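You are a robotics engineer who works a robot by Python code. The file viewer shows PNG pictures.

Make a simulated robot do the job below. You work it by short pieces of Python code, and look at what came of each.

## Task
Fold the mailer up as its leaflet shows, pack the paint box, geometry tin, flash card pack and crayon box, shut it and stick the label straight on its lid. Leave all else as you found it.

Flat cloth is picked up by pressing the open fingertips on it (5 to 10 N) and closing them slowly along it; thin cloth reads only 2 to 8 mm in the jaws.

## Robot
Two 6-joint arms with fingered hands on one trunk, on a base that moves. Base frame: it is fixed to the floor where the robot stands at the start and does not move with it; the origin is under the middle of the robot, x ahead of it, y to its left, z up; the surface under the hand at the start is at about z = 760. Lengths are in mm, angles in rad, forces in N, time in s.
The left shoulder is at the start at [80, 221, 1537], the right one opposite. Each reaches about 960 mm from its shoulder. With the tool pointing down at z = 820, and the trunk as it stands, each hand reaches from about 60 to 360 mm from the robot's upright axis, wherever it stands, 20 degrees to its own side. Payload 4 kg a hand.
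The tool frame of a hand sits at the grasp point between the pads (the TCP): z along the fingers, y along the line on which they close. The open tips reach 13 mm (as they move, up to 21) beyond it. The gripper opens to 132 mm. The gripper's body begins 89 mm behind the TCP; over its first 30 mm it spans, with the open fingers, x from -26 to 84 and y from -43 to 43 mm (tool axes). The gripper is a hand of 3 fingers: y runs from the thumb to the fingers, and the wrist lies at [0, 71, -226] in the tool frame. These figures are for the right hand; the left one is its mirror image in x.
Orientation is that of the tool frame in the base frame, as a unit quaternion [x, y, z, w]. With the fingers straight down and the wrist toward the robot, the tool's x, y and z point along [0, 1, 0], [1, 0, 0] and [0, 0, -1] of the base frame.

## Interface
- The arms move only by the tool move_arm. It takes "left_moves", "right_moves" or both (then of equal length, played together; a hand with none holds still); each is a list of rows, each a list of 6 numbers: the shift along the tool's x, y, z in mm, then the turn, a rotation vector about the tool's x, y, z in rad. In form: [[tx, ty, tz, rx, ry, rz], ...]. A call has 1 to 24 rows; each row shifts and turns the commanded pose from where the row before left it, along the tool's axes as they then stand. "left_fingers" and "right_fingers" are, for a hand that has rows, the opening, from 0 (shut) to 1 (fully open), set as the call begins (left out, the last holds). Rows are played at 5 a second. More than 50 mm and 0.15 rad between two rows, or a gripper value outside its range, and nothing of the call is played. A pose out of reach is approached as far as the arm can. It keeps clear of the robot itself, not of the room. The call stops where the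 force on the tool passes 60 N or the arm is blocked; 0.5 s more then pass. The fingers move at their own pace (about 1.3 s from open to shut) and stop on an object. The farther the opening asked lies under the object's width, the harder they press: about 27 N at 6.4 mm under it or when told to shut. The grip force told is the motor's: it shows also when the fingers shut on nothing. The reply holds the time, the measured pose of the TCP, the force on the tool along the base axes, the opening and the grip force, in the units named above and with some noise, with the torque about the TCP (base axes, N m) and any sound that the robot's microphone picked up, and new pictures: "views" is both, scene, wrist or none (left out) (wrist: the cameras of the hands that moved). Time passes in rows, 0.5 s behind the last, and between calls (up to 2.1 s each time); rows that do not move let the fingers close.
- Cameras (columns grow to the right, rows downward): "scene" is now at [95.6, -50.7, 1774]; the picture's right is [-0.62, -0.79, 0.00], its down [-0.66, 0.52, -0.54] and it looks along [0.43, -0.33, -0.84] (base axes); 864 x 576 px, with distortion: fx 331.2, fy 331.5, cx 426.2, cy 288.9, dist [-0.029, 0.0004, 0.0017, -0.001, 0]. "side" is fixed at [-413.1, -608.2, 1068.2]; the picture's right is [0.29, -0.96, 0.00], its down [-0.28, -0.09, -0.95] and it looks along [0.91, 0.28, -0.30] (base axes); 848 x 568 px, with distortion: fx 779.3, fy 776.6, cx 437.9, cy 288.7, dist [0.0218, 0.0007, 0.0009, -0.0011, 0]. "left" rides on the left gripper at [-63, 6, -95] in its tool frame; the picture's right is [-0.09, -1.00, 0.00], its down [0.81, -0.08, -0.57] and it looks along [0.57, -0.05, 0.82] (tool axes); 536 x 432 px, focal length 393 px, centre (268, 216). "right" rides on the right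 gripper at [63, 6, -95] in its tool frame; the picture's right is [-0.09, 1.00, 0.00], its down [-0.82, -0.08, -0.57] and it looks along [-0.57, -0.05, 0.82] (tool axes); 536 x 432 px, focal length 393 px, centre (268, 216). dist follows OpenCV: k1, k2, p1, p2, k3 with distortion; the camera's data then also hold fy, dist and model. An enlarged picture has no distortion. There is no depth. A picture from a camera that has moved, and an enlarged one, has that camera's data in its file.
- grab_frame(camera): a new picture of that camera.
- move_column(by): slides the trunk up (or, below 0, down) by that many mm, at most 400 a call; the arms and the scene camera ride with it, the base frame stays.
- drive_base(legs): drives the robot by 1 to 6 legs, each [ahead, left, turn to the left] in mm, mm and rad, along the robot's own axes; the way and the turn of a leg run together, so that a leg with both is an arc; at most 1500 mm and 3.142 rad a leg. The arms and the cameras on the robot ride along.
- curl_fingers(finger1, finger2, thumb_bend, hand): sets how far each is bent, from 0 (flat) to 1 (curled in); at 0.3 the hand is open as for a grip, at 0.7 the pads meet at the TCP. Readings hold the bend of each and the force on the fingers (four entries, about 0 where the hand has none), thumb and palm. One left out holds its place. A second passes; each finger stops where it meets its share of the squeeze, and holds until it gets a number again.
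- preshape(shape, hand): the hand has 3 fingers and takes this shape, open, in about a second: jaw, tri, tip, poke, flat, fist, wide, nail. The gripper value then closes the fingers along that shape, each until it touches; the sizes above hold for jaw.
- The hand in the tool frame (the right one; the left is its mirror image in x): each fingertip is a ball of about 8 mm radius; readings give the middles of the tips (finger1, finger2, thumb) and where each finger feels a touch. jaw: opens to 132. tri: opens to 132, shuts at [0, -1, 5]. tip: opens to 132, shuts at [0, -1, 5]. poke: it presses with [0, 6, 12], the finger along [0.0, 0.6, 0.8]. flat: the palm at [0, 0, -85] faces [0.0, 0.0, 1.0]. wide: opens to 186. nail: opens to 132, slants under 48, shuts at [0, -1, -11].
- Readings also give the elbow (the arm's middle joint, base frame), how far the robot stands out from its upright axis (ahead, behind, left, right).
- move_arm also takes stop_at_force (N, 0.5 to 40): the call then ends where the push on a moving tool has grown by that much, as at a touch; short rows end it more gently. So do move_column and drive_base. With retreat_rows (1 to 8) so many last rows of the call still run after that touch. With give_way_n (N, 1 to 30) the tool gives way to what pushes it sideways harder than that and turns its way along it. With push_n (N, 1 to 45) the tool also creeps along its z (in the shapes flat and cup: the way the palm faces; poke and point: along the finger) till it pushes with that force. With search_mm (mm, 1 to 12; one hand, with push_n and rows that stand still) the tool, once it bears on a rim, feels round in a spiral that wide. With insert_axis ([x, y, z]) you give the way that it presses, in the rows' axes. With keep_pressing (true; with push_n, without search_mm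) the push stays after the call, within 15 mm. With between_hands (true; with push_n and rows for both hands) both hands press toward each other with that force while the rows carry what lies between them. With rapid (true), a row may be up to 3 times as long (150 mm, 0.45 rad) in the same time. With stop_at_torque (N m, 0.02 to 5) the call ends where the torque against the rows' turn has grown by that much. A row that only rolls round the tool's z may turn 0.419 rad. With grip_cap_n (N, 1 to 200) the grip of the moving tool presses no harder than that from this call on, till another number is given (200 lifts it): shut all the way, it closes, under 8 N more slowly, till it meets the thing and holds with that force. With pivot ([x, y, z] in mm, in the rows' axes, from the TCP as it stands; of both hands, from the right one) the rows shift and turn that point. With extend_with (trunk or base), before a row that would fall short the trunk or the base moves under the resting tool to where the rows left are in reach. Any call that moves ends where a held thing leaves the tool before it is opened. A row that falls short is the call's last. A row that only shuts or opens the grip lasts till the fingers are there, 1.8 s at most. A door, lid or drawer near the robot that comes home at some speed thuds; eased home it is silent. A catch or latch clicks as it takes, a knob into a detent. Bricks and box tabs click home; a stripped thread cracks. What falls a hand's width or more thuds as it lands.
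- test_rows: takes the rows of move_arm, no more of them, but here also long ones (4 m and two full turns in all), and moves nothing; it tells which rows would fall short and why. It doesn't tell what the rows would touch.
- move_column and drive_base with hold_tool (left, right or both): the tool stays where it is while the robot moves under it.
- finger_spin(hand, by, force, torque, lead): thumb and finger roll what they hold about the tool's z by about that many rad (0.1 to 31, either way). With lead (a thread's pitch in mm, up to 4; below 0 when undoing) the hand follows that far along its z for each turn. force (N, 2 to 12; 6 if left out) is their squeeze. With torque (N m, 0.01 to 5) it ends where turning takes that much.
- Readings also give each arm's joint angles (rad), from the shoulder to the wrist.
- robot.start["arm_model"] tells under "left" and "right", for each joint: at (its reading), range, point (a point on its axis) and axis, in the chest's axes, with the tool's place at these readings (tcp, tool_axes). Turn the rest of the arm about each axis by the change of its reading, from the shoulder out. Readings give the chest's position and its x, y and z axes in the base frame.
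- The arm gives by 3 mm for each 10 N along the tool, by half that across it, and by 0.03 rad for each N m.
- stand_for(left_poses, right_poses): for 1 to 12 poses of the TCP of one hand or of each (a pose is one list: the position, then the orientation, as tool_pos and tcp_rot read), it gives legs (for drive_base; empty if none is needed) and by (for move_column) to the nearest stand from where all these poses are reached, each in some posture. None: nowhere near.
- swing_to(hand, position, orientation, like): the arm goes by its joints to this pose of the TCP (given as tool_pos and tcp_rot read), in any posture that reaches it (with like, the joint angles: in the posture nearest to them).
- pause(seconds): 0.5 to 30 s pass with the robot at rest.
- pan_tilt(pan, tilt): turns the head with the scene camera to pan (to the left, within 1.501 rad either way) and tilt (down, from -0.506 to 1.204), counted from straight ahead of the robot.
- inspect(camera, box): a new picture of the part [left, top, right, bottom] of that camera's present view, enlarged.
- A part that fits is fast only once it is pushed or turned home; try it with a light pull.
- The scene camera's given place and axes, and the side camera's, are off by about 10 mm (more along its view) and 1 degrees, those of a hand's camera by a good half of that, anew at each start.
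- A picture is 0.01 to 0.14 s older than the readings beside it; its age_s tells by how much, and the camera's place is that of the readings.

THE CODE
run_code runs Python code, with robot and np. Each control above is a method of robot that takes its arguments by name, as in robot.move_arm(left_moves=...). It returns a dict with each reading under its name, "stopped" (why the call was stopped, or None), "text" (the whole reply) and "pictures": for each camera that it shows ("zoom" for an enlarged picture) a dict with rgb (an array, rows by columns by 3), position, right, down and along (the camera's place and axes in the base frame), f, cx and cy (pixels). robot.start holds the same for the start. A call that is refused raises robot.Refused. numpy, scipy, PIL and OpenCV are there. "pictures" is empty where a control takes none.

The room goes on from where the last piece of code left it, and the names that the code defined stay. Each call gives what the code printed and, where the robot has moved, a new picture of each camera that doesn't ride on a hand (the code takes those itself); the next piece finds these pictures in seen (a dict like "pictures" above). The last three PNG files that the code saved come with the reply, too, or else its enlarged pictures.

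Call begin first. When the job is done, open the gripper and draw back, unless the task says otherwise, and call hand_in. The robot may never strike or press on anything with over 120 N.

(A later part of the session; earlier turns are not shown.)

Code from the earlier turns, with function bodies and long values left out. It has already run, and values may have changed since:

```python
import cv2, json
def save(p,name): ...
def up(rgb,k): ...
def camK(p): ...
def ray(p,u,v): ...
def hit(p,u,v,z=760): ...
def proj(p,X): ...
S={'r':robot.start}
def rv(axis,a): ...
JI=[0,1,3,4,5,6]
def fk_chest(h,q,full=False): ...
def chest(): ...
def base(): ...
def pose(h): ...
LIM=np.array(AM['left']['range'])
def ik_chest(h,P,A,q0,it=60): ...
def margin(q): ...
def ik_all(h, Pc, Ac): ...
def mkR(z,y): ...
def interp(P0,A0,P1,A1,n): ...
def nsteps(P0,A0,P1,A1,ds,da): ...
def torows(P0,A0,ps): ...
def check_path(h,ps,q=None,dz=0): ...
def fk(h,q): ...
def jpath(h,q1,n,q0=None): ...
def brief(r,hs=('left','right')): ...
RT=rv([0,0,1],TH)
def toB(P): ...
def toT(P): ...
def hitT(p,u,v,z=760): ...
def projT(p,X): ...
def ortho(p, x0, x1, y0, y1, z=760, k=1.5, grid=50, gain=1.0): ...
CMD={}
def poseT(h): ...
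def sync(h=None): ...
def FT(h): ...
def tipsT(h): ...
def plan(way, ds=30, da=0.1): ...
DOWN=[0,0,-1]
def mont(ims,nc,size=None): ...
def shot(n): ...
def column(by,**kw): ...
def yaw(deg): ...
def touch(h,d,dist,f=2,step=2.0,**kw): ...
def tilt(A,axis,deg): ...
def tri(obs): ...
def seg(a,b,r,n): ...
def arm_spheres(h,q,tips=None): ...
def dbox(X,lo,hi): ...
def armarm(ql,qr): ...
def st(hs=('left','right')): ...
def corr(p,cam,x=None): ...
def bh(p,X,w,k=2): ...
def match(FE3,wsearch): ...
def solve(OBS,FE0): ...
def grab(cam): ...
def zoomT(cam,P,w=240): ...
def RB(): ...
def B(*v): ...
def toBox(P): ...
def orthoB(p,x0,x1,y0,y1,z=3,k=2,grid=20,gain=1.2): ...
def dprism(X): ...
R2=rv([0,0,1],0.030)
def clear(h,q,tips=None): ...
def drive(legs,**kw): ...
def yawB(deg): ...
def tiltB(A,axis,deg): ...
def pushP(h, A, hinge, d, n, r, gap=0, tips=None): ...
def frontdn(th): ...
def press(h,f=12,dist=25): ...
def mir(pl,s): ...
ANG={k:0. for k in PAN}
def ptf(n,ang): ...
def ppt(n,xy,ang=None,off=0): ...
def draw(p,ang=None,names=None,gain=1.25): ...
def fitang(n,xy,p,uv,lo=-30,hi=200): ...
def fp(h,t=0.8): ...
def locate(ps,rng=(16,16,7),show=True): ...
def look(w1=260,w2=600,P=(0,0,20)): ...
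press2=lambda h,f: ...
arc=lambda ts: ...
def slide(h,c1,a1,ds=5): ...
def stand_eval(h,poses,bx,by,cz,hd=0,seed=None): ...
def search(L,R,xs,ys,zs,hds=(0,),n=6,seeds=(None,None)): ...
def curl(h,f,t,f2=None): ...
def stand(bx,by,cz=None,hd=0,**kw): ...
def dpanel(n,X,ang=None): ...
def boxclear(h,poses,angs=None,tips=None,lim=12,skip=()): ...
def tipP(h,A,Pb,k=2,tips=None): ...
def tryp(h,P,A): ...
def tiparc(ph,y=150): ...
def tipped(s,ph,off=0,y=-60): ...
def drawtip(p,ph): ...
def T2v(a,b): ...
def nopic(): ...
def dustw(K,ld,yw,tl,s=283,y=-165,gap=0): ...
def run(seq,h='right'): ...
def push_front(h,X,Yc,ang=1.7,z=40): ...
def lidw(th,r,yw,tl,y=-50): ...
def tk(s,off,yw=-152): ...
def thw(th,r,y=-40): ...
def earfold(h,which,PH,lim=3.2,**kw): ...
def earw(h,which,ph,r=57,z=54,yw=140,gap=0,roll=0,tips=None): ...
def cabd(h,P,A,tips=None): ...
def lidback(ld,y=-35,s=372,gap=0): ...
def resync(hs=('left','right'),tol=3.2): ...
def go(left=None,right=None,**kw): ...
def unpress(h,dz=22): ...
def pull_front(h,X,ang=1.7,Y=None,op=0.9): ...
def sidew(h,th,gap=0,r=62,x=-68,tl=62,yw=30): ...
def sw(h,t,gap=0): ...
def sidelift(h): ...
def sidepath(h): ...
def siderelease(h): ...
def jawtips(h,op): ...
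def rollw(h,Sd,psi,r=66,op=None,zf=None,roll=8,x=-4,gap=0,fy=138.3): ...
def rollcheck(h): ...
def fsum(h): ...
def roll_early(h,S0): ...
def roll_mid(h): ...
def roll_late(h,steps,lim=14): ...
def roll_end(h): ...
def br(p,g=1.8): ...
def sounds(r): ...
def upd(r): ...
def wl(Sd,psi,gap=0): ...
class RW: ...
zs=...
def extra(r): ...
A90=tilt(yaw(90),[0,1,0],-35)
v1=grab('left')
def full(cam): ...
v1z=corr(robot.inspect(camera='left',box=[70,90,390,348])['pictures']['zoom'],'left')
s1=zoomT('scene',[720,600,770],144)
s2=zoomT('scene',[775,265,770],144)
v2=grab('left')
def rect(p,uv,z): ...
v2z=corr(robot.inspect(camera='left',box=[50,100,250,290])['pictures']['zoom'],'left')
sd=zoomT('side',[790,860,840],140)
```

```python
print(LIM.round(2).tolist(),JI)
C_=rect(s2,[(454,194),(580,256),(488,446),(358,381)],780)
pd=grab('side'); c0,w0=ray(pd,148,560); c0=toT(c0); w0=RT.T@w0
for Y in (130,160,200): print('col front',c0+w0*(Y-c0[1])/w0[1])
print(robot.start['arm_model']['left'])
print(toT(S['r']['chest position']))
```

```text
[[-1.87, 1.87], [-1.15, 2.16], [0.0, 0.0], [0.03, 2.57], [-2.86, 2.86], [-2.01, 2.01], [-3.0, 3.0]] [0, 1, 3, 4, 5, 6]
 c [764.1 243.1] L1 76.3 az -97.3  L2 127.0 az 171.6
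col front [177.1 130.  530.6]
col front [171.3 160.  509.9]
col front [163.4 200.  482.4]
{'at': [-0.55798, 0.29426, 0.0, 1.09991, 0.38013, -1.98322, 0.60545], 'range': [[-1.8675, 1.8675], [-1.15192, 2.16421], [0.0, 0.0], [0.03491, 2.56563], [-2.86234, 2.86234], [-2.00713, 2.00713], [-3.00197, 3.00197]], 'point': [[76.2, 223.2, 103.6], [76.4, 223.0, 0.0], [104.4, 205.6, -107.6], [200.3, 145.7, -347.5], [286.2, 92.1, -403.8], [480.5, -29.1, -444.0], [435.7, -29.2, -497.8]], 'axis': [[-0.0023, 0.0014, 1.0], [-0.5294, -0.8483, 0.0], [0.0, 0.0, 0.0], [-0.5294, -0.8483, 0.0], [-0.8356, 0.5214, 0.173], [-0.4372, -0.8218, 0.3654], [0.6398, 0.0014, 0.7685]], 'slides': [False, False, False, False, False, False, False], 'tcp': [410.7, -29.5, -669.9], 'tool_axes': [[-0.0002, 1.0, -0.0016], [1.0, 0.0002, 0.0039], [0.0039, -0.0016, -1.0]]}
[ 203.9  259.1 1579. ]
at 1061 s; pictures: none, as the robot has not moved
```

```python
ITEM=dict(paint=dict(c=np.array([752.8,522.2]),az=15.0,L=168,W=69,H=14),   # az = azimuth of the short axis
          tin=dict(c=np.array([715.5,721.9]),az=95.4,L=160,W=58,H=18),
          cards=dict(c=np.array([764.1,243.1]),az=82.2,L=127,W=76,H=20),
          crayon=dict(c=np.array([613.2,539.7]),az=101.5,L=97,W=73,H=15))
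HYP={'c':None}
_chest0=chest
def chest():
    if HYP['c'] is not None: return HYP['c']
    r=S['r']; return np.array(r['chest position']),np.array(r['chest axes']).T
def hyp(bx,by,cz,hd=0):
    o=rv([0,0,1],hd)@np.array([6.,0,0]); HYP['c']=(toB([bx+o[0],by+o[1],cz]),RT@rv([0,0,1],hd))
def clear(h,q,tips=None):
    sp=arm_spheres(h,q,tips); X=sp[:,:3]; r=sp[:,3]; big=r>11; Xr=X@R2
    return dict(leaf=(dprism(X)-r).min(),cab=(dbox(Xr,[470,-1500,0],[1100,-374,1180])-r).min(),wall=min((950-Xr[:,0]-r).min(),(925-Xr[:,1]-r).min()),table=(dbox(Xr,[328,-374,730],[950,920,760])-r)[big].min())
def evalp(h,poses,bx,by,cz,hd=0,tips=None,all_=False):
    hyp(bx,by,cz,hd); out=[]
    try:
        c,C=chest(); P,A=poses[0]
        for q in ik_all(h,C.T@(RT@np.array(P,float)-c),C.T@RT@A):
            if margin(q)<0: continue
            m=9; cl=999; el=999; qs=[]
            for P,A in poses:
                q,e=ik_chest(h,C.T@(RT@np.array(P,float)-c),C.T@RT@A,q)
                if e>2e-3: m=-9; break
                m=min(m,margin(q),abs(q[5])-0.15); cc=clear(h,q,tips); cl=min(cl,cc['leaf'],cc['cab'],cc['wall'],cc['table']+20); qs.append(q.round(2))
                pts=fk_chest(h,q,True)[2]; d=np.maximum(np.abs(pts[2:4,:2]-[-90,0])-[130,110],0); el=min(el,np.linalg.norm(d,axis=1).min())
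            if m>0: out.append((min(m*200,cl,el-55),m,cl,el,qs))
    finally: HYP['c']=None
    out.sort(key=lambda o:-o[0]); return out if all_ else (out[0] if out else None)
def srch(h,poses,xs,ys,zs,hds=(0,),n=4,tips=None):
    out=[]
    for bx in xs:
      for by in ys:
        for cz in zs:
          for hd in hds:
            e=evalp(h,poses,bx,by,cz,hd,tips)
            if e: out.append((e[0],bx,by,cz,hd,e))
    out.sort(key=lambda o:-o[0])
    for o in out[:n]: print('  score %.0f base(%d,%d) cz %d hd %.2f  m %.2f cl %.0f el %.0f'%(o[:5]+o[5][1:4]),np.round(o[5][4][0],2).tolist())
    if not out: print('  none')
    return out
import time; t0=time.time()
def gposes(n,az,up=120,A=None):
    c=ITEM[n]['c']; A=yaw(az) if A is None else A; return [(np.r_[c,774],A),(np.r_[c,774+up],A)]
for n,azs in (('paint',(15,195)),('tin',(95.4,)),('crayon',(101.5,11.5,191.5))):
    for az in azs:
        print(n,az); srch('left',gposes(n,az),(200,260,310),(130,260),(1450,1510,1579),(0,0.3),3)
print(time.time()-t0)
```

```text
paint 15
  none
paint 195
  score 29 base(310,130) cz 1579 hd 0.00  m 0.18 cl 29 el 114 [0.48, 0.04, 0.0, 1.0, 0.38, -0.38, 2.61]
  score 28 base(310,260) cz 1579 hd 0.30  m 0.21 cl 28 el 123 [-0.28, 0.14, 0.0, 0.86, -0.45, -0.36, -2.53]
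  score 26 base(200,260) cz 1579 hd 0.00  m 0.13 cl 42 el 158 [0.05, 0.31, 0.0, 0.63, -0.5, -0.28, -2.5]
tin 95.4
  score 20 base(310,260) cz 1510 hd 0.30  m 0.10 cl 34 el 236 [0.35, 0.45, 0.0, 0.64, 0.57, -1.52, 0.86]
  score 13 base(260,260) cz 1510 hd 0.00  m 0.06 cl 34 el 246 [0.7, 0.42, 0.0, 0.69, 0.55, -1.56, 0.83]
  score -4 base(200,260) cz 1450 hd 0.00  m 0.02 cl -4 el 287 [0.63, 0.49, 0.0, 0.77, 0.59, -1.65, 0.97]
crayon 101.5
  score 9 base(200,130) cz 1579 hd 0.00  m 0.26 cl 9 el 186 [0.68, 0.33, 0.0, 0.59, 0.62, -1.34, 0.81]
  score 7 base(260,130) cz 1579 hd 0.30  m 0.28 cl 7 el 173 [0.34, 0.32, 0.0, 0.6, 0.64, -1.33, 0.84]
  score 3 base(310,130) cz 1579 hd 0.00  m 0.12 cl 3 el 114 [0.9, 0.04, 0.0, 1.0, 0.51, -1.54, 0.72]
crayon 11.5
  none
crayon 191.5
  score -30 base(200,130) cz 1579 hd 0.00  m 0.06 cl -30 el 103 [0.59, -0.01, 0.0, 1.05, -2.56, 0.45, -0.84]
  score -30 base(310,130) cz 1579 hd 0.30  m 0.09 cl -30 el 93 [0.33, -0.12, 0.0, 1.17, -2.53, 0.48, -0.89]
  score -31 base(260,130) cz 1579 hd 0.30  m 0.28 cl -31 el 109 [0.23, -0.0, 0.0, 1.05, 0.52, -0.43, 2.4]
45.59091091156006
at 1061 s; pictures: none, as the robot has not moved
```

```python
print(ANG)
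pl=[(B(12,0,14),yawB(180)),(B(12,0,200),yawB(180))]
print('place'); srch('left',pl,(-50,30,100),(-60,20,100,180),(1400,1490,1579),(0,),6)
print('tin y-in'); srch('left',gposes('tin',275.4),(200,260,310),(260,),(1450,1510,1579),(0,),4)
```

```text
{'base': 0.0, 'F': 87, 'K': 87, 'lid': -26, 'tuck': 0, 'eFL': 90, 'eKL': 90, 'SL': 90, 'TL': 90, 'IL': 90, 'DL': 0.0, 'eFR': 90, 'eKR': 90, 'SR': 90, 'TR': 90, 'IR': 90, 'DR': 0}
place
  score 98 base(-50,180) cz 1400 hd 0.00  m 0.49 cl 116 el 164 [-0.9, 0.47, 0.0, 0.96, -0.63, -1.07, -2.0]
  score 79 base(-50,100) cz 1400 hd 0.00  m 0.46 cl 116 el 134 [-0.8, 0.27, 0.0, 1.26, -0.56, -1.09, -2.16]
  score 79 base(-50,100) cz 1490 hd 0.00  m 0.67 cl 116 el 134 [-0.8, 0.37, 0.0, 0.84, -0.7, -0.83, -1.93]
  score 68 base(30,-60) cz 1490 hd 0.00  m 0.50 cl 116 el 123 [-0.63, -0.13, 0.0, 1.48, -0.55, -0.84, -2.22]
  score 65 base(-50,20) cz 1490 hd 0.00  m 0.55 cl 116 el 120 [-0.67, 0.18, 0.0, 1.11, -0.6, -0.82, -2.14]
  score 64 base(-50,20) cz 1400 hd 0.00  m 0.44 cl 116 el 119 [-0.67, 0.12, 0.0, 1.47, -0.49, -1.07, -2.32]
tin y-in
  score 69 base(260,260) cz 1579 hd 0.00  m 0.42 cl 69 el 185 [0.42, 0.38, 0.0, 0.51, 2.22, 0.87, 1.85]
  score 52 base(310,260) cz 1579 hd 0.00  m 0.41 cl 52 el 147 [0.48, 0.17, 0.0, 0.82, 2.28, 0.91, 1.71]
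  score 15 base(200,260) cz 1510 hd 0.00  m 0.40 cl 15 el 223 [0.37, 0.38, 0.0, 0.76, 2.36, 1.07, 1.66]
  score -4 base(260,260) cz 1510 hd 0.00  m 0.39 cl -4 el 175 [0.42, 0.18, 0.0, 1.05, 2.39, 1.11, 1.55]
at 1061 s; pictures: none, as the robot has not moved
```

```python
def solq(h,P,A,seed):
    c,C=chest(); q,e=ik_chest(h,C.T@(RT@np.array(P,float)-c),C.T@RT@A,np.array(seed,float),120); assert e<2e-3,'no ik'; return q
def jgo(h,q1,n=None,dry=False,**kw):
    q0=np.array(S['r'][h+'_joint angles']); n=n or int(np.abs(q1-q0).max()/0.06)+2
    P0,A0=poseT(h); Pf,Af=fk(h,q0); off=P0-toT(Pf)
    ps=[(toT(P)+off*(1-(k+1)/n),RT.T@A) for k,(P,A) in enumerate(jpath(h,q1,n))]
    if dry: print('TCP range',np.min([p for p,a in ps],0),np.max([p for p,a in ps],0))
    return go(**{h:ps},ds=45,da=0.14,dry=dry,**kw)
np.set_printoptions(precision=2,suppress=True)
c=ITEM['paint']['c']
go(left=[([700,560,1120],A90)])
q1=solq('left',np.r_[c,1000],yaw(195),[0.05,0.1,0,1.2,-0.3,-0.7,-2.6]); print(q1)
jgo('left',q1,dry=True)
```

```text
[resync left 4.9 mm 0.005]
t=1063 | l P=[698.1, 558.0, 1121.6] d=[-1.9, -2.0, 1.6] F=[-0.6, -0.1, 0.2] op=131.3 ff=[0.1, 0.0, 0.1] m=0.26
[ 0.06  0.06  0.    1.67 -0.15 -1.05 -2.91]
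TCP range [ 704.49  447.4  1000.  ] [ 807.05  564.21 1149.93]
left min margin 0.09 at row 69/69 [ 0.06  0.06  0.    1.67 -0.15 -1.05 -2.91] end [ 0.06  0.06  0.    1.67 -0.15 -1.05 -2.91]
left clearance {'leaf': 102, 'cab': 731, 'wall': 88, 'table': 305}
arm-arm 295
at 1063 s; pictures: scene, side
```

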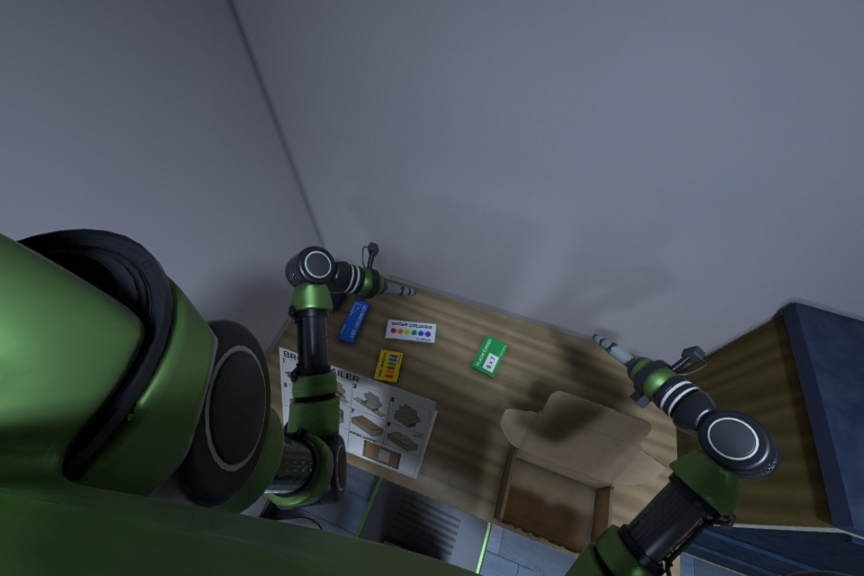

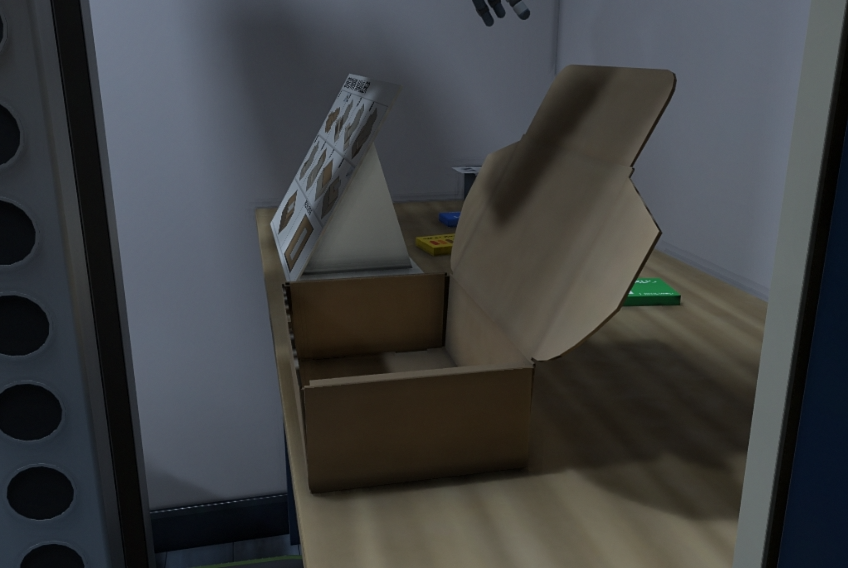

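```python
jgo('left',q1,n=40)
go(left=[np.r_[c,880]],left_fingers=0.70); upd(robot.pause(seconds=0.8)); st(['left'])
v=grab('left'); 
def drawitem(p,n,H=None,gain=1.3,c=None,az=None,z0=760):
    it=ITEM[n]; c=it['c'] if c is None else c; a=np.radians(it['az'] if az is None else az); e=np.array([np.cos(a),np.sin(a)]); f=np.array([-e[1],e[0]]); im=br(p,gain).copy()
    C=[np.r_[c+s*e*it['W']/2+t*f*it['L']/2,z0+(H or it['H'])] for s,t in((1,1),(1,-1),(-1,-1),(-1,1))]
    uv=projT(p,np.array(C))
    for u in uv: cv2.drawMarker(im,tuple(np.round(u).astype(int)),(255,0,0),cv2.MARKER_CROSS,9,1)
    return im
save(cv2.resize(drawitem(v,'paint'),None,fx=1.6,fy=1.6),'a.png'); print(tipsT('left'))
```

```text
t=1073 | l P=[750.6, 520.1, 999.9] d=[-2.2, -2.0, -0.1] F=[-0.5, 0.1, 0.4] op=131.3 ff=[0.1, 0.1, 0.0] m=0.10
t=1074 | l P=[751.4, 520.6, 880.0] d=[-1.4, -1.6, 0.0] F=[0.1, -0.4, 0.3] op=92.5 ff=[0.0, 0.1, 0.0] m=0.18
t=1075 | l P=[751.1, 520.6, 879.8] d=[-1.7, -1.6, -0.2] F=[-0.1, -0.0, -0.2] op=93.0 ff=[0.1, 0.0, 0.0] m=0.18
[[695.63 518.19 874.9 ]
 [702.29 494.71 873.6 ]
 [803.92 535.1  874.9 ]]
at 1075 s; pictures: scene, side, a.png
```

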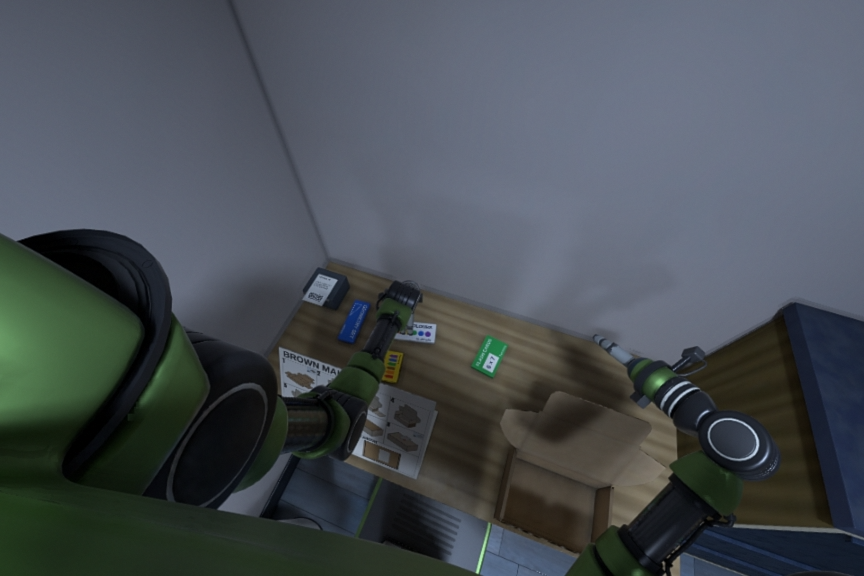

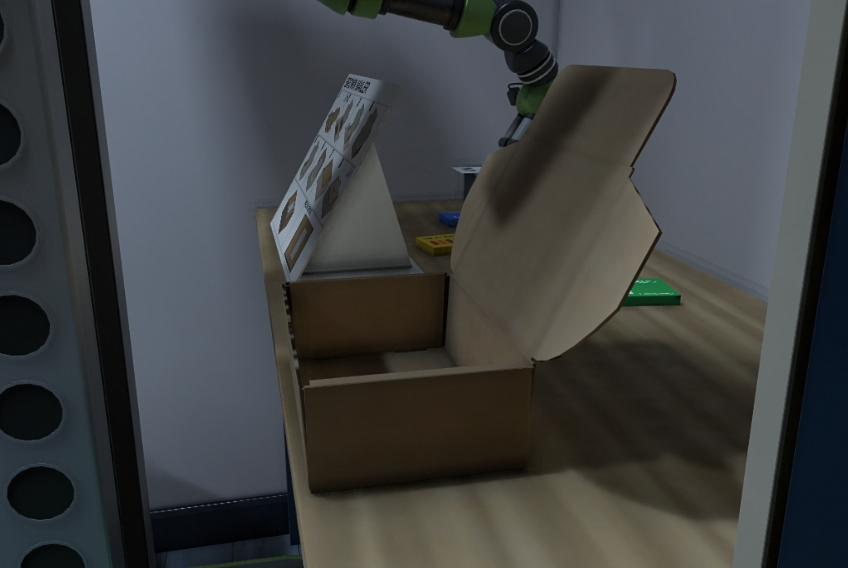

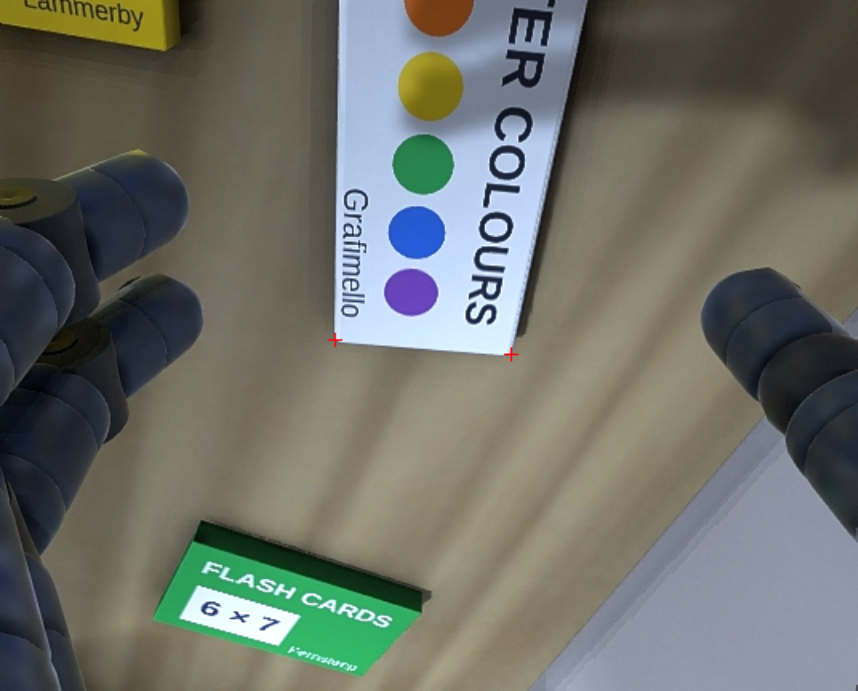

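```python
go(left=[np.r_[c+[1.5,1.5],790]]); touch('left',DOWN,22,2,1.5)
upd(robot.pause(seconds=0.5)); st(['left']); print(tipsT('left'))
```

```text
t=1077 | l P=[752.9, 522.6, 789.4] d=[-1.4, -1.1, -0.6] F=[-0.3, 0.3, 0.1] op=93.0 ff=[0.0, 0.0, 0.0] m=0.37
  !! time_s: 1079.8 []
t=1080 | l P=[753.2, 522.7, 774.2] d=[0.0, 0.0, 0.0] F=[-0.9, -0.1, 0.6] op=92.6 ff=[0.2, 0.2, 0.0] m=0.49
t=1080 | l P=[753.2, 522.8, 774.3] d=[0.0, 0.1, 0.1] F=[-0.4, -0.0, -0.6] op=92.3 ff=[0.1, 0.1, 0.0] m=0.49
[[697.78 520.43 769.49]
 [704.58 496.07 768.73]
 [806.07 537.35 769.34]]
at 1080 s; pictures: scene, side
```

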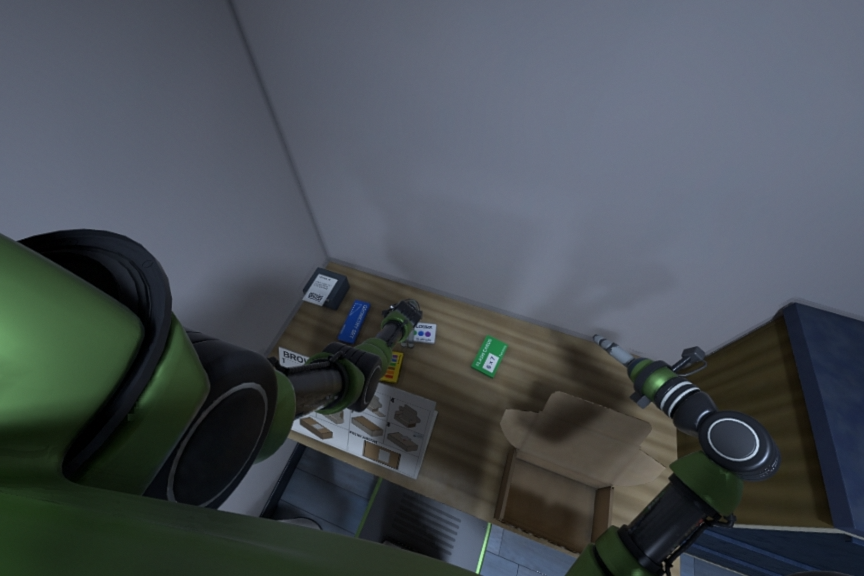

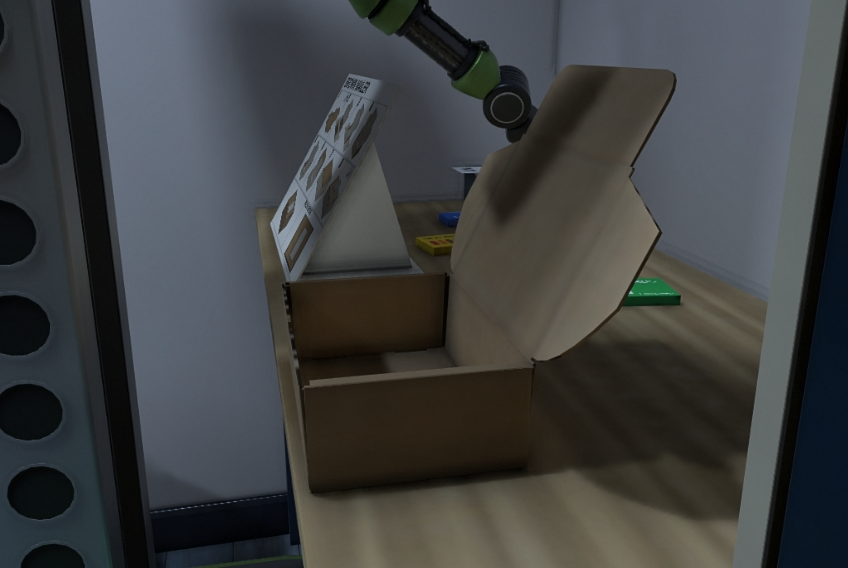

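```python
def grip(h,op,cap=None,n=4):
    kw={h+'_moves':[[0]*6]*n,h+'_fingers':op}
    if cap: kw['grip_cap_n']=cap
    r=upd(robot.move_arm(**kw)); extra(r); st([h]); print('  grip',r[h+'_grip_force'],r[h+'_finger forces'],'tips',r[h+'_fingertips']); return r
grip('left',0.0,22,6)
go(left=[CMD['left'][0]+[0,0,25]],ds=6); upd(robot.pause(seconds=0.8)); st(['left']); print(S['r']['left_torque'])
v=grab('left'); save(cv2.resize(br(v,1.2),None,fx=1.5,fy=1.5),'a.png')
```

```text
t=1083 | l P=[753.3, 522.7, 774.4] d=[0.1, -0.0, 0.2] F=[-1.3, 0.4, -0.2] op=63.7 ff=[11.9, 12.4, 22.5] m=0.48
  grip 21.6 [11.9, 12.4, 0.0, 0.0, 22.5, 0.1] tips [[-11.5, 41.6, 5.2], [12.6, 42.6, 4.0], [-0.3, -39.8, 3.2]]
t=1084 | l P=[752.5, 525.3, 798.8] d=[-0.7, 2.5, -0.4] F=[0.2, -0.8, -0.3] op=63.7 ff=[11.3, 11.4, 22.5] m=0.33
t=1085 | l P=[752.5, 525.2, 798.8] d=[-0.7, 2.4, -0.4] F=[-0.4, 1.2, -1.0] op=63.7 ff=[11.2, 11.5, 22.6] m=0.33
[0.02, -0.02, -0.01]
at 1085 s; pictures: scene, side, a.png
```

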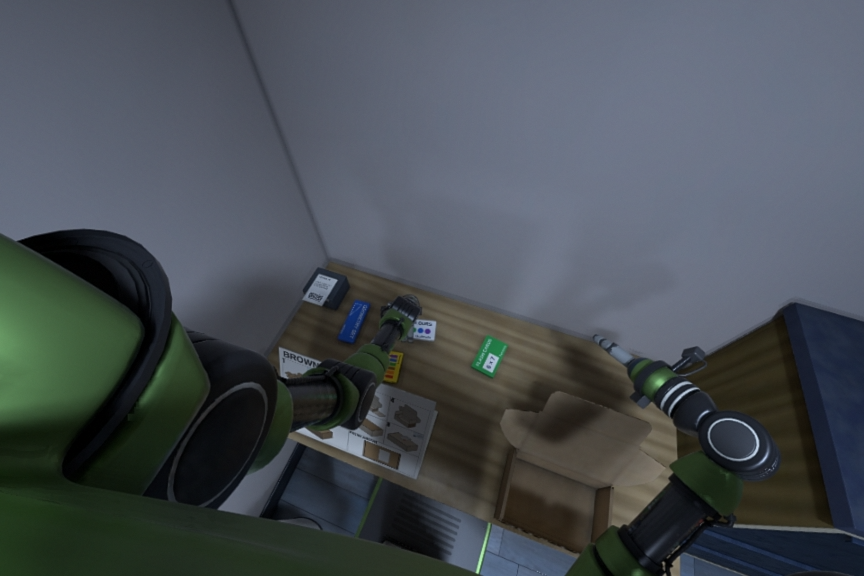

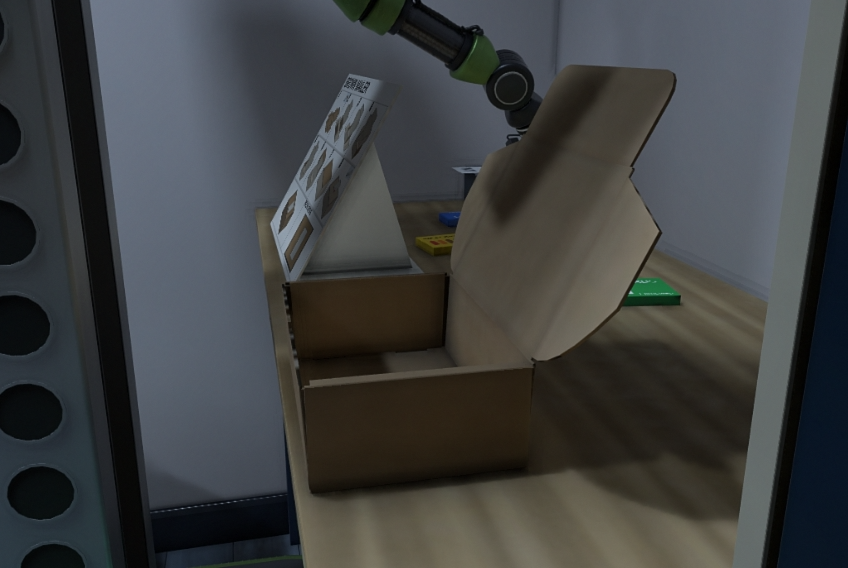

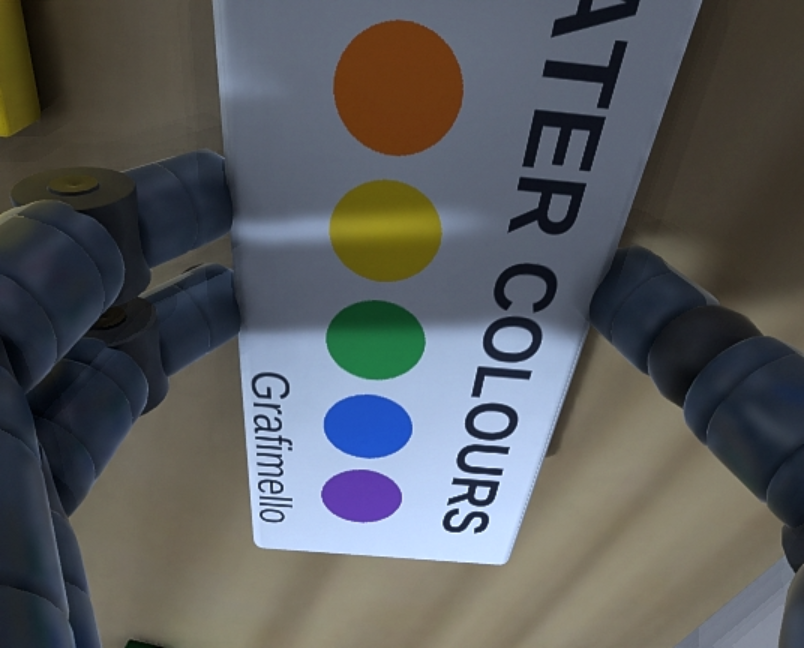

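```python
for b in ((0,180,1490),(30,180,1490),(0,260,1430),(30,120,1490)):
    e=evalp('left',[(B(12,0,14),yawB(180)),(B(12,0,200),yawB(180)),(B(12,0,260),yawB(180))],*b); print(b,None if e is None else (np.round(e[1:4],2),e[4][0],e[4][-1]))
ARo=tilt(yaw(-115),[0,1,0],-35); ARo=rv([0,0,1],-0.35)@ARo
go(right=[([610,-130,1210],ARo)],dry=True)
go(left=[([752,515,900],yaw(195)),([720,440,1100],yaw(195)),([660,200,1110],yaw(185))],dry=True)
```

```text
(0, 180, 1490) (array([  0.48, 116.01, 129.8 ]), array([-0.98,  0.51,  0.  ,  0.6 , -0.79, -0.87, -1.68]), array([-0.98,  0.39,  0.  ,  1.55, -0.58, -1.53, -2.23]))
(30, 180, 1490) (array([  0.43, 116.  , 114.84]), array([-1.03,  0.43,  0.  ,  0.74, -0.76, -0.95, -1.69]), array([-1.03,  0.34,  0.  ,  1.62, -0.59, -1.57, -2.2 ]))
(0, 260, 1430) (array([  0.25, 116.01, 153.18]), array([-1.06,  0.79,  0.  ,  0.29,  2.33,  0.9 ,  1.56]), array([-1.06,  0.62,  0.  ,  1.36,  2.54,  1.6 ,  0.95]))
(30, 120, 1490) (array([  0.42, 116.01, 100.25]), array([-0.96,  0.24,  0.  ,  1.03, -0.7 , -0.98, -1.83]), array([-0.96,  0.22,  0.  ,  1.8 , -0.57, -1.58, -2.29]))
right min margin 0.11 at row 5/5 [ 0.81 -0.25  0.    2.45  0.96 -1.58  1.66] end [ 0.81 -0.25  0.    2.45  0.96 -1.58  1.66]
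right clearance {'leaf': 333, 'cab': 154, 'wall': 256, 'table': 394}
arm-arm 308
every row is in reach
left min margin 0.18 at row 4/21 [ 0.05  0.09  0.    1.35 -0.21 -0.76 -2.82] end [-0.74  0.16  0.    1.87 -0.5  -1.53 -2.42]
left clearance {'leaf': 45, 'cab': 504, 'wall': 133, 'table': 146}
arm-arm 76
every row is in reach
at 1085 s; pictures: scene, side
```

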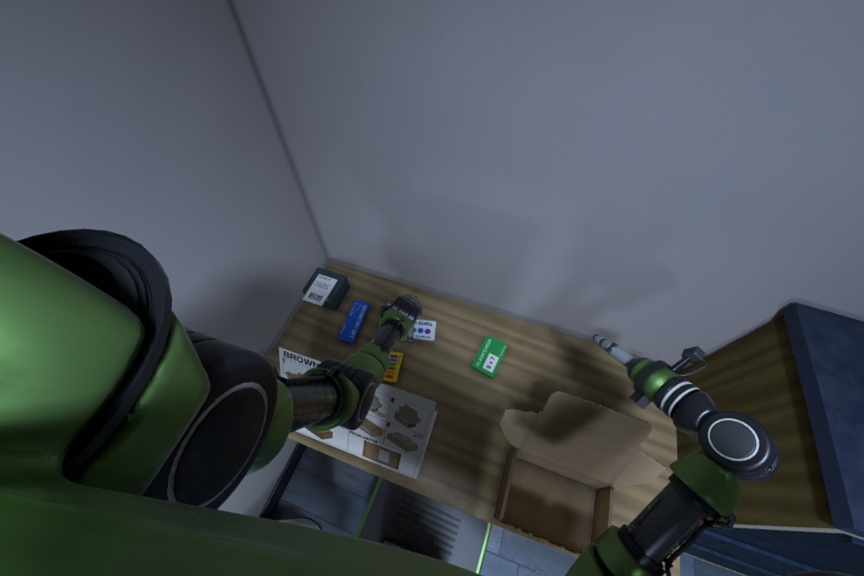

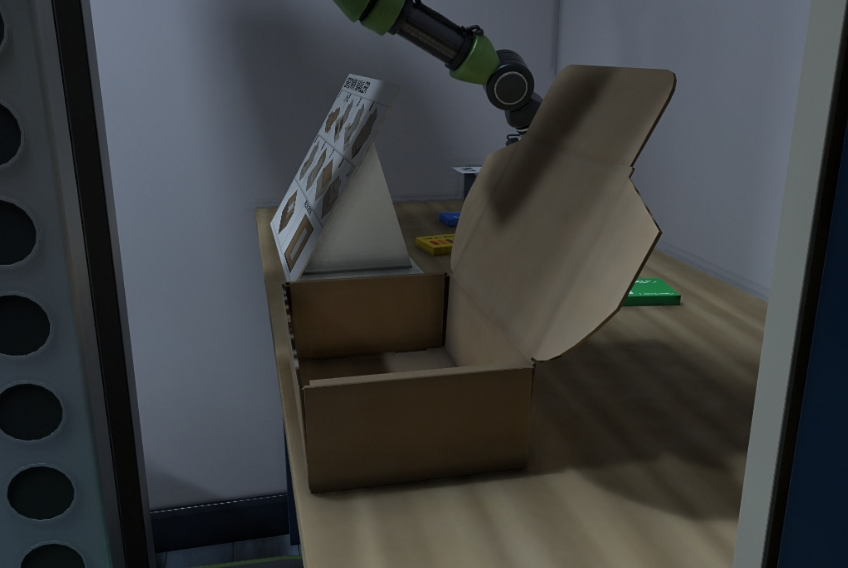

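```python
go(right=[([610,-130,1210],ARo)])
go(left=[([752,515,900],yaw(195)),([720,440,1110],yaw(195)),([630,200,1120],yaw(183))],ds=22)
stand(0,140); st()
upd(robot.pan_tilt(pan=-0.2,tilt=1.1))
v=grab('left'); save(cv2.resize(br(v,1.2),None,fx=1.5,fy=1.5),'a.png')
```

```text
t=1087 | r P=[610.9, -128.8, 1210.1] d=[0.9, 1.2, 0.1] F=[0.0, -0.1, -0.3] op=131.2 ff=[0.1, 0.1, 0.0] m=0.10
t=1094 | l P=[627.4, 200.7, 1120.7] d=[-2.6, 0.7, 0.7] F=[-0.3, -0.4, -0.9] op=63.8 ff=[10.9, 10.8, 21.6] m=0.43
base [  4.6 139.8] -0.006
t=1097 | l P=[433.9, 80.9, 1119.6] d=[0.0, 0.0, 0.0] F=[0.2, 0.2, -1.3] op=63.8 ff=[10.9, 10.7, 21.5] m=0.44 | r P=[417.4, -250.1, 1209.0] d=[0.0, 0.0, 0.0] F=[1.0, 0.0, -0.6] op=131.2 ff=[0.0, 0.1, 0.0] m=0.10
at 1098 s; pictures: scene, side, a.png
```

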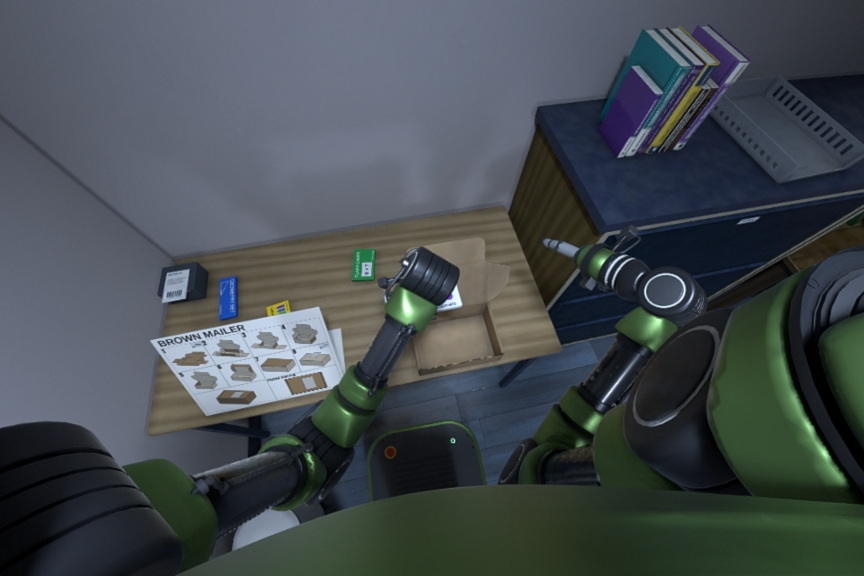

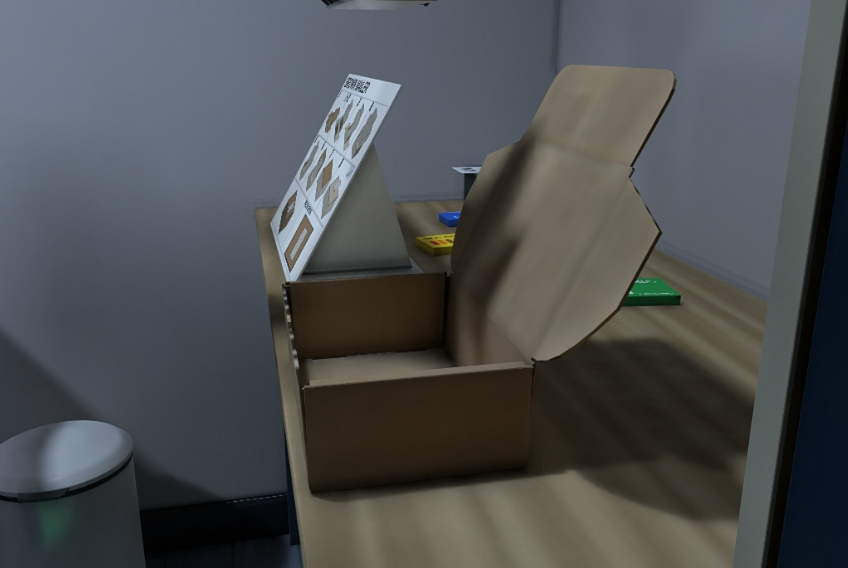

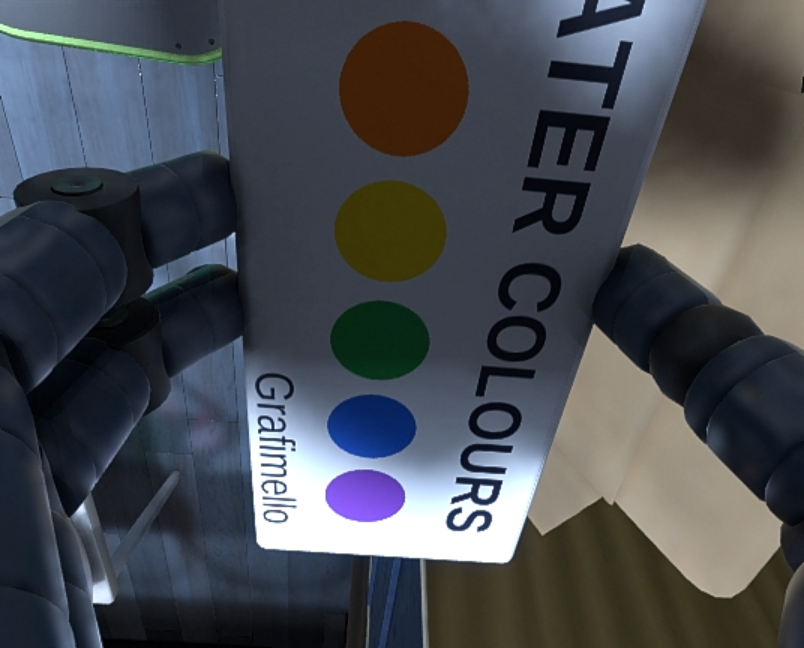

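```python
go(left=[(B(4,0,330),yawB(180))]); column(-90); st()
go(left=[(B(4,0,125),yawB(180))],ds=20); upd(robot.pause(seconds=0.6)); st(['left'])
a=zoomT('side',B(0,0,90),420); b=grab('left')
save(br(a,1.3),'a.png'); save(cv2.resize(br(b,1.2),None,fx=1.5,fy=1.5),'b.png')
```

```text
t=1100 | l P=[427.2, -19.7, 1090.3] d=[-1.8, -1.4, 0.3] F=[0.1, 0.5, -1.5] op=63.8 ff=[10.8, 10.8, 21.5] m=0.49
t=1101 | l P=[427.7, -18.0, 999.6] d=[0.0, 0.0, 0.0] F=[0.6, 0.3, -1.1] op=63.8 ff=[10.9, 10.9, 21.6] m=0.49 | r P=[416.5, -250.1, 1120.1] d=[0.0, 0.0, 0.0] F=[-0.8, -0.4, 0.3] op=131.2 ff=[0.1, 0.0, 0.0] m=0.10
t=1103 | l P=[428.8, -19.3, 884.8] d=[-0.2, -0.9, -0.2] F=[-0.1, 0.7, -0.5] op=63.4 ff=[10.8, 10.8, 21.5] m=0.77
t=1104 | l P=[428.8, -19.7, 884.9] d=[-0.2, -1.3, -0.1] F=[0.0, 1.1, -1.1] op=63.4 ff=[10.8, 10.8, 21.5] m=0.77
at 1104 s; pictures: scene, side, a.png, b.png
```

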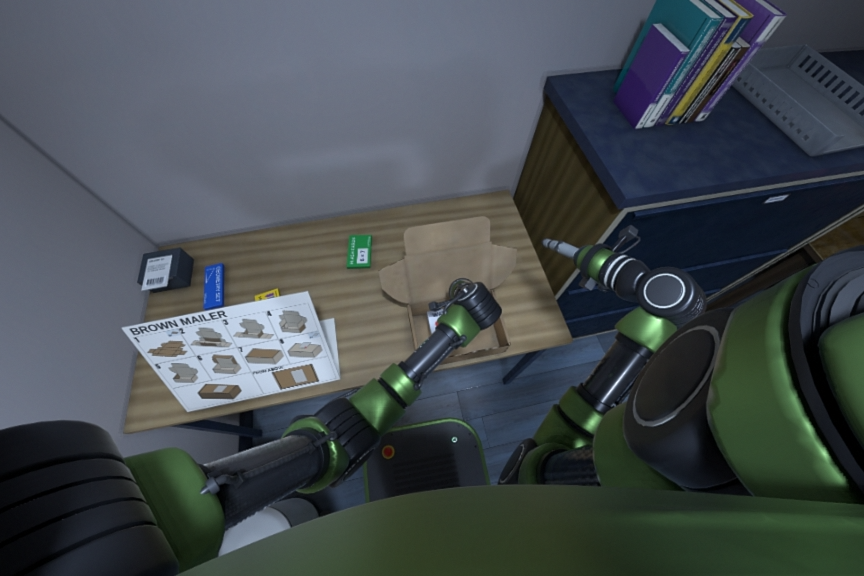

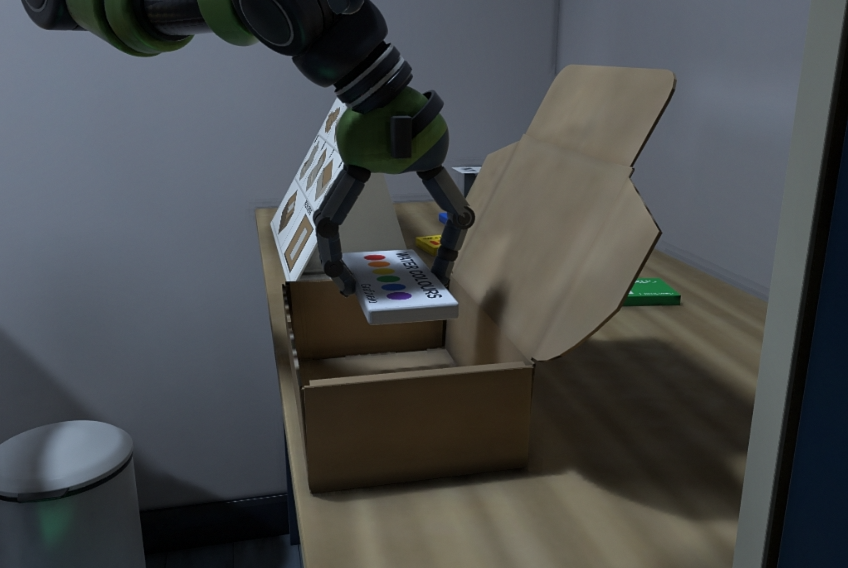

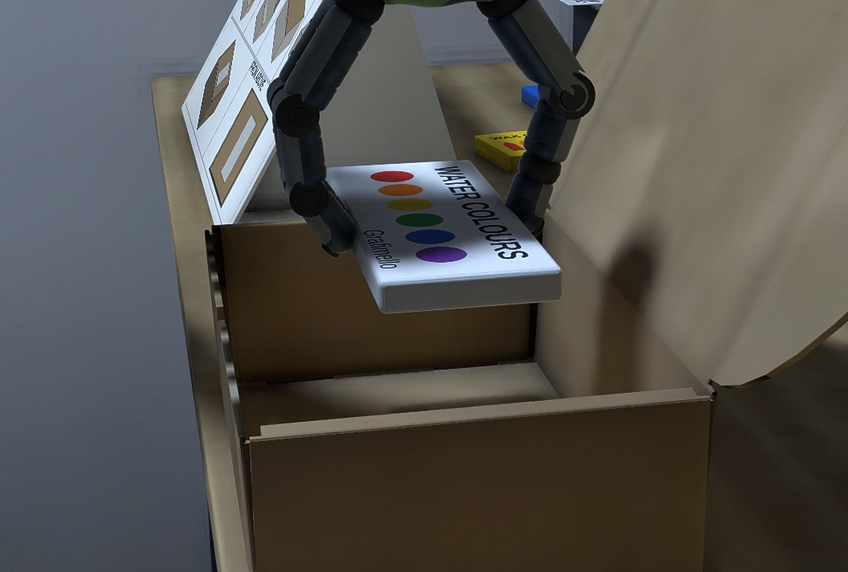

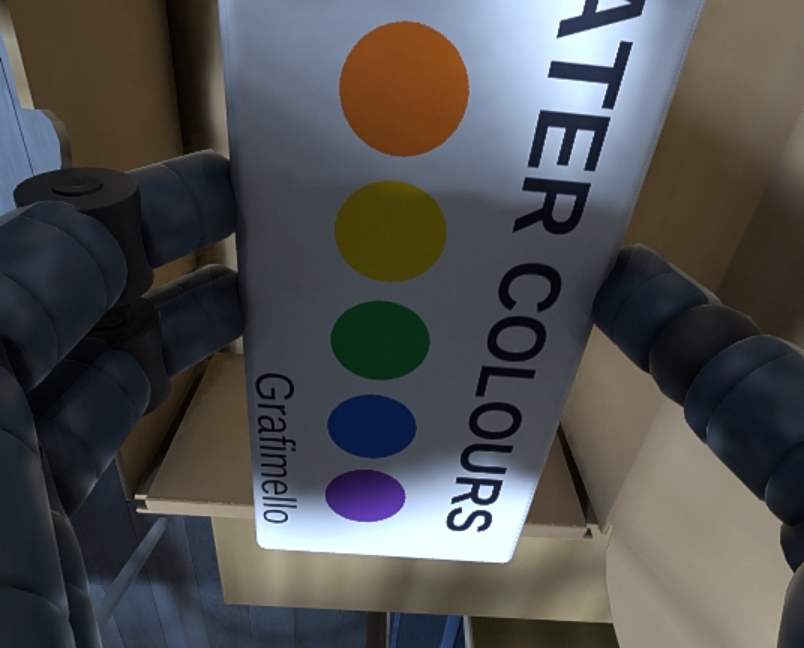

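```python
go(left=[B(3,0,35)],ds=5,stop_at_force=3); touch('left',DOWN,24,2.5,1.2); upd(robot.pause(seconds=0.5)); st(['left'])
print(toBox(poseT('left')[0]))
```

```text
t=1108 | l P=[426.7, -18.4, 796.4] d=[-1.3, -0.0, 1.4] F=[-0.4, 0.5, -0.4] op=63.4 ff=[10.7, 10.9, 21.6] m=0.92
  !! time_s: 1112.1 []
t=1112 | l P=[427.1, -20.0, 777.0] d=[0.0, 0.0, 0.0] F=[-0.0, -0.4, -0.4] op=63.4 ff=[11.2, 10.8, 21.8] m=0.92
t=1113 | l P=[426.9, -19.8, 777.0] d=[-0.1, 0.2, 0.0] F=[-0.5, -0.1, -0.7] op=63.4 ff=[11.3, 10.8, 21.8] m=0.92
[ 1.9  -1.38 17.  ]
at 1113 s; pictures: scene, side
```

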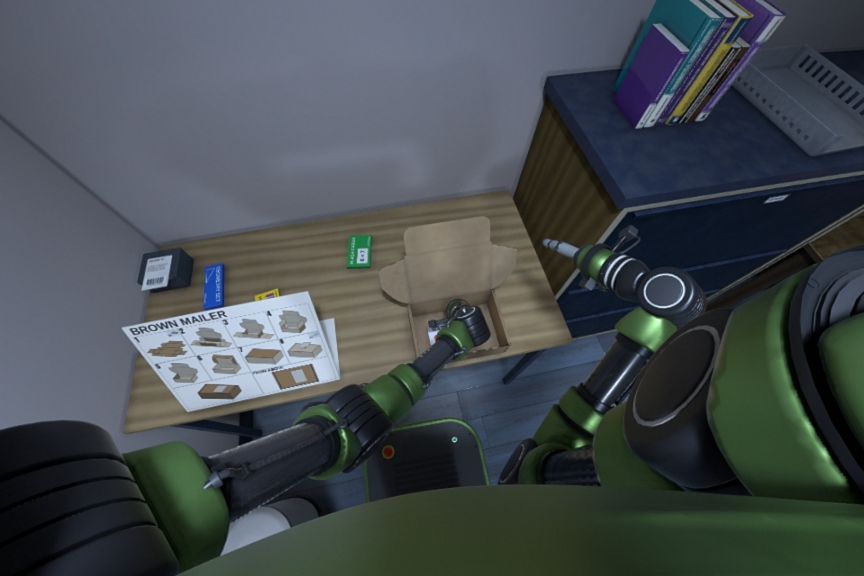

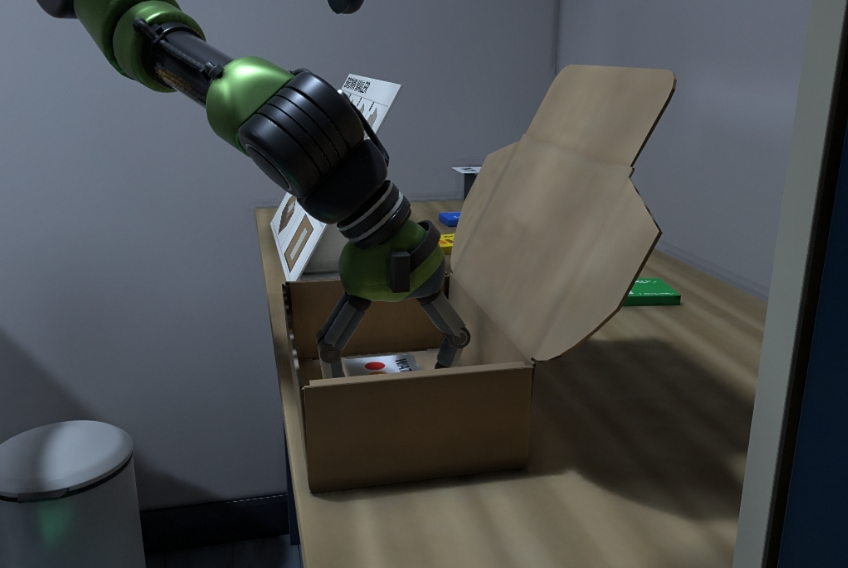

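```python
grip('left',0.60,None,5)
go(left=[B(2,-1,60)],ds=6,stop_at_force=3); go(left=[B(0,0,200)],ds=20); upd(robot.pause(seconds=0.6))
b=grab('left'); save(cv2.resize(br(b,1.2),None,fx=1.5,fy=1.5),'b.png')
```

```text
t=1115 | l P=[426.9, -19.8, 777.2] d=[-0.1, 0.2, 0.2] F=[0.3, 0.1, 0.4] op=78.1 ff=[0.0, 0.0, 0.0] m=0.92
  grip 0.1 [0.0, 0.0, 0.0, 0.0, 0.0, 0.1] tips [[-12.2, 46.5, 5.3], [12.3, 47.0, 5.0], [0.4, -48.8, 4.0]]
t=1117 | l P=[427.1, -17.9, 819.7] d=[0.0, 1.5, -0.3] F=[0.4, -0.6, -0.1] op=78.1 ff=[0.1, 0.0, 0.1] m=0.92
t=1119 | l P=[424.6, -17.3, 960.3] d=[-0.4, 1.2, 0.3] F=[-0.8, 0.3, -0.1] op=78.1 ff=[0.0, 0.0, 0.0] m=0.59
at 1120 s; pictures: scene, side, b.png
```

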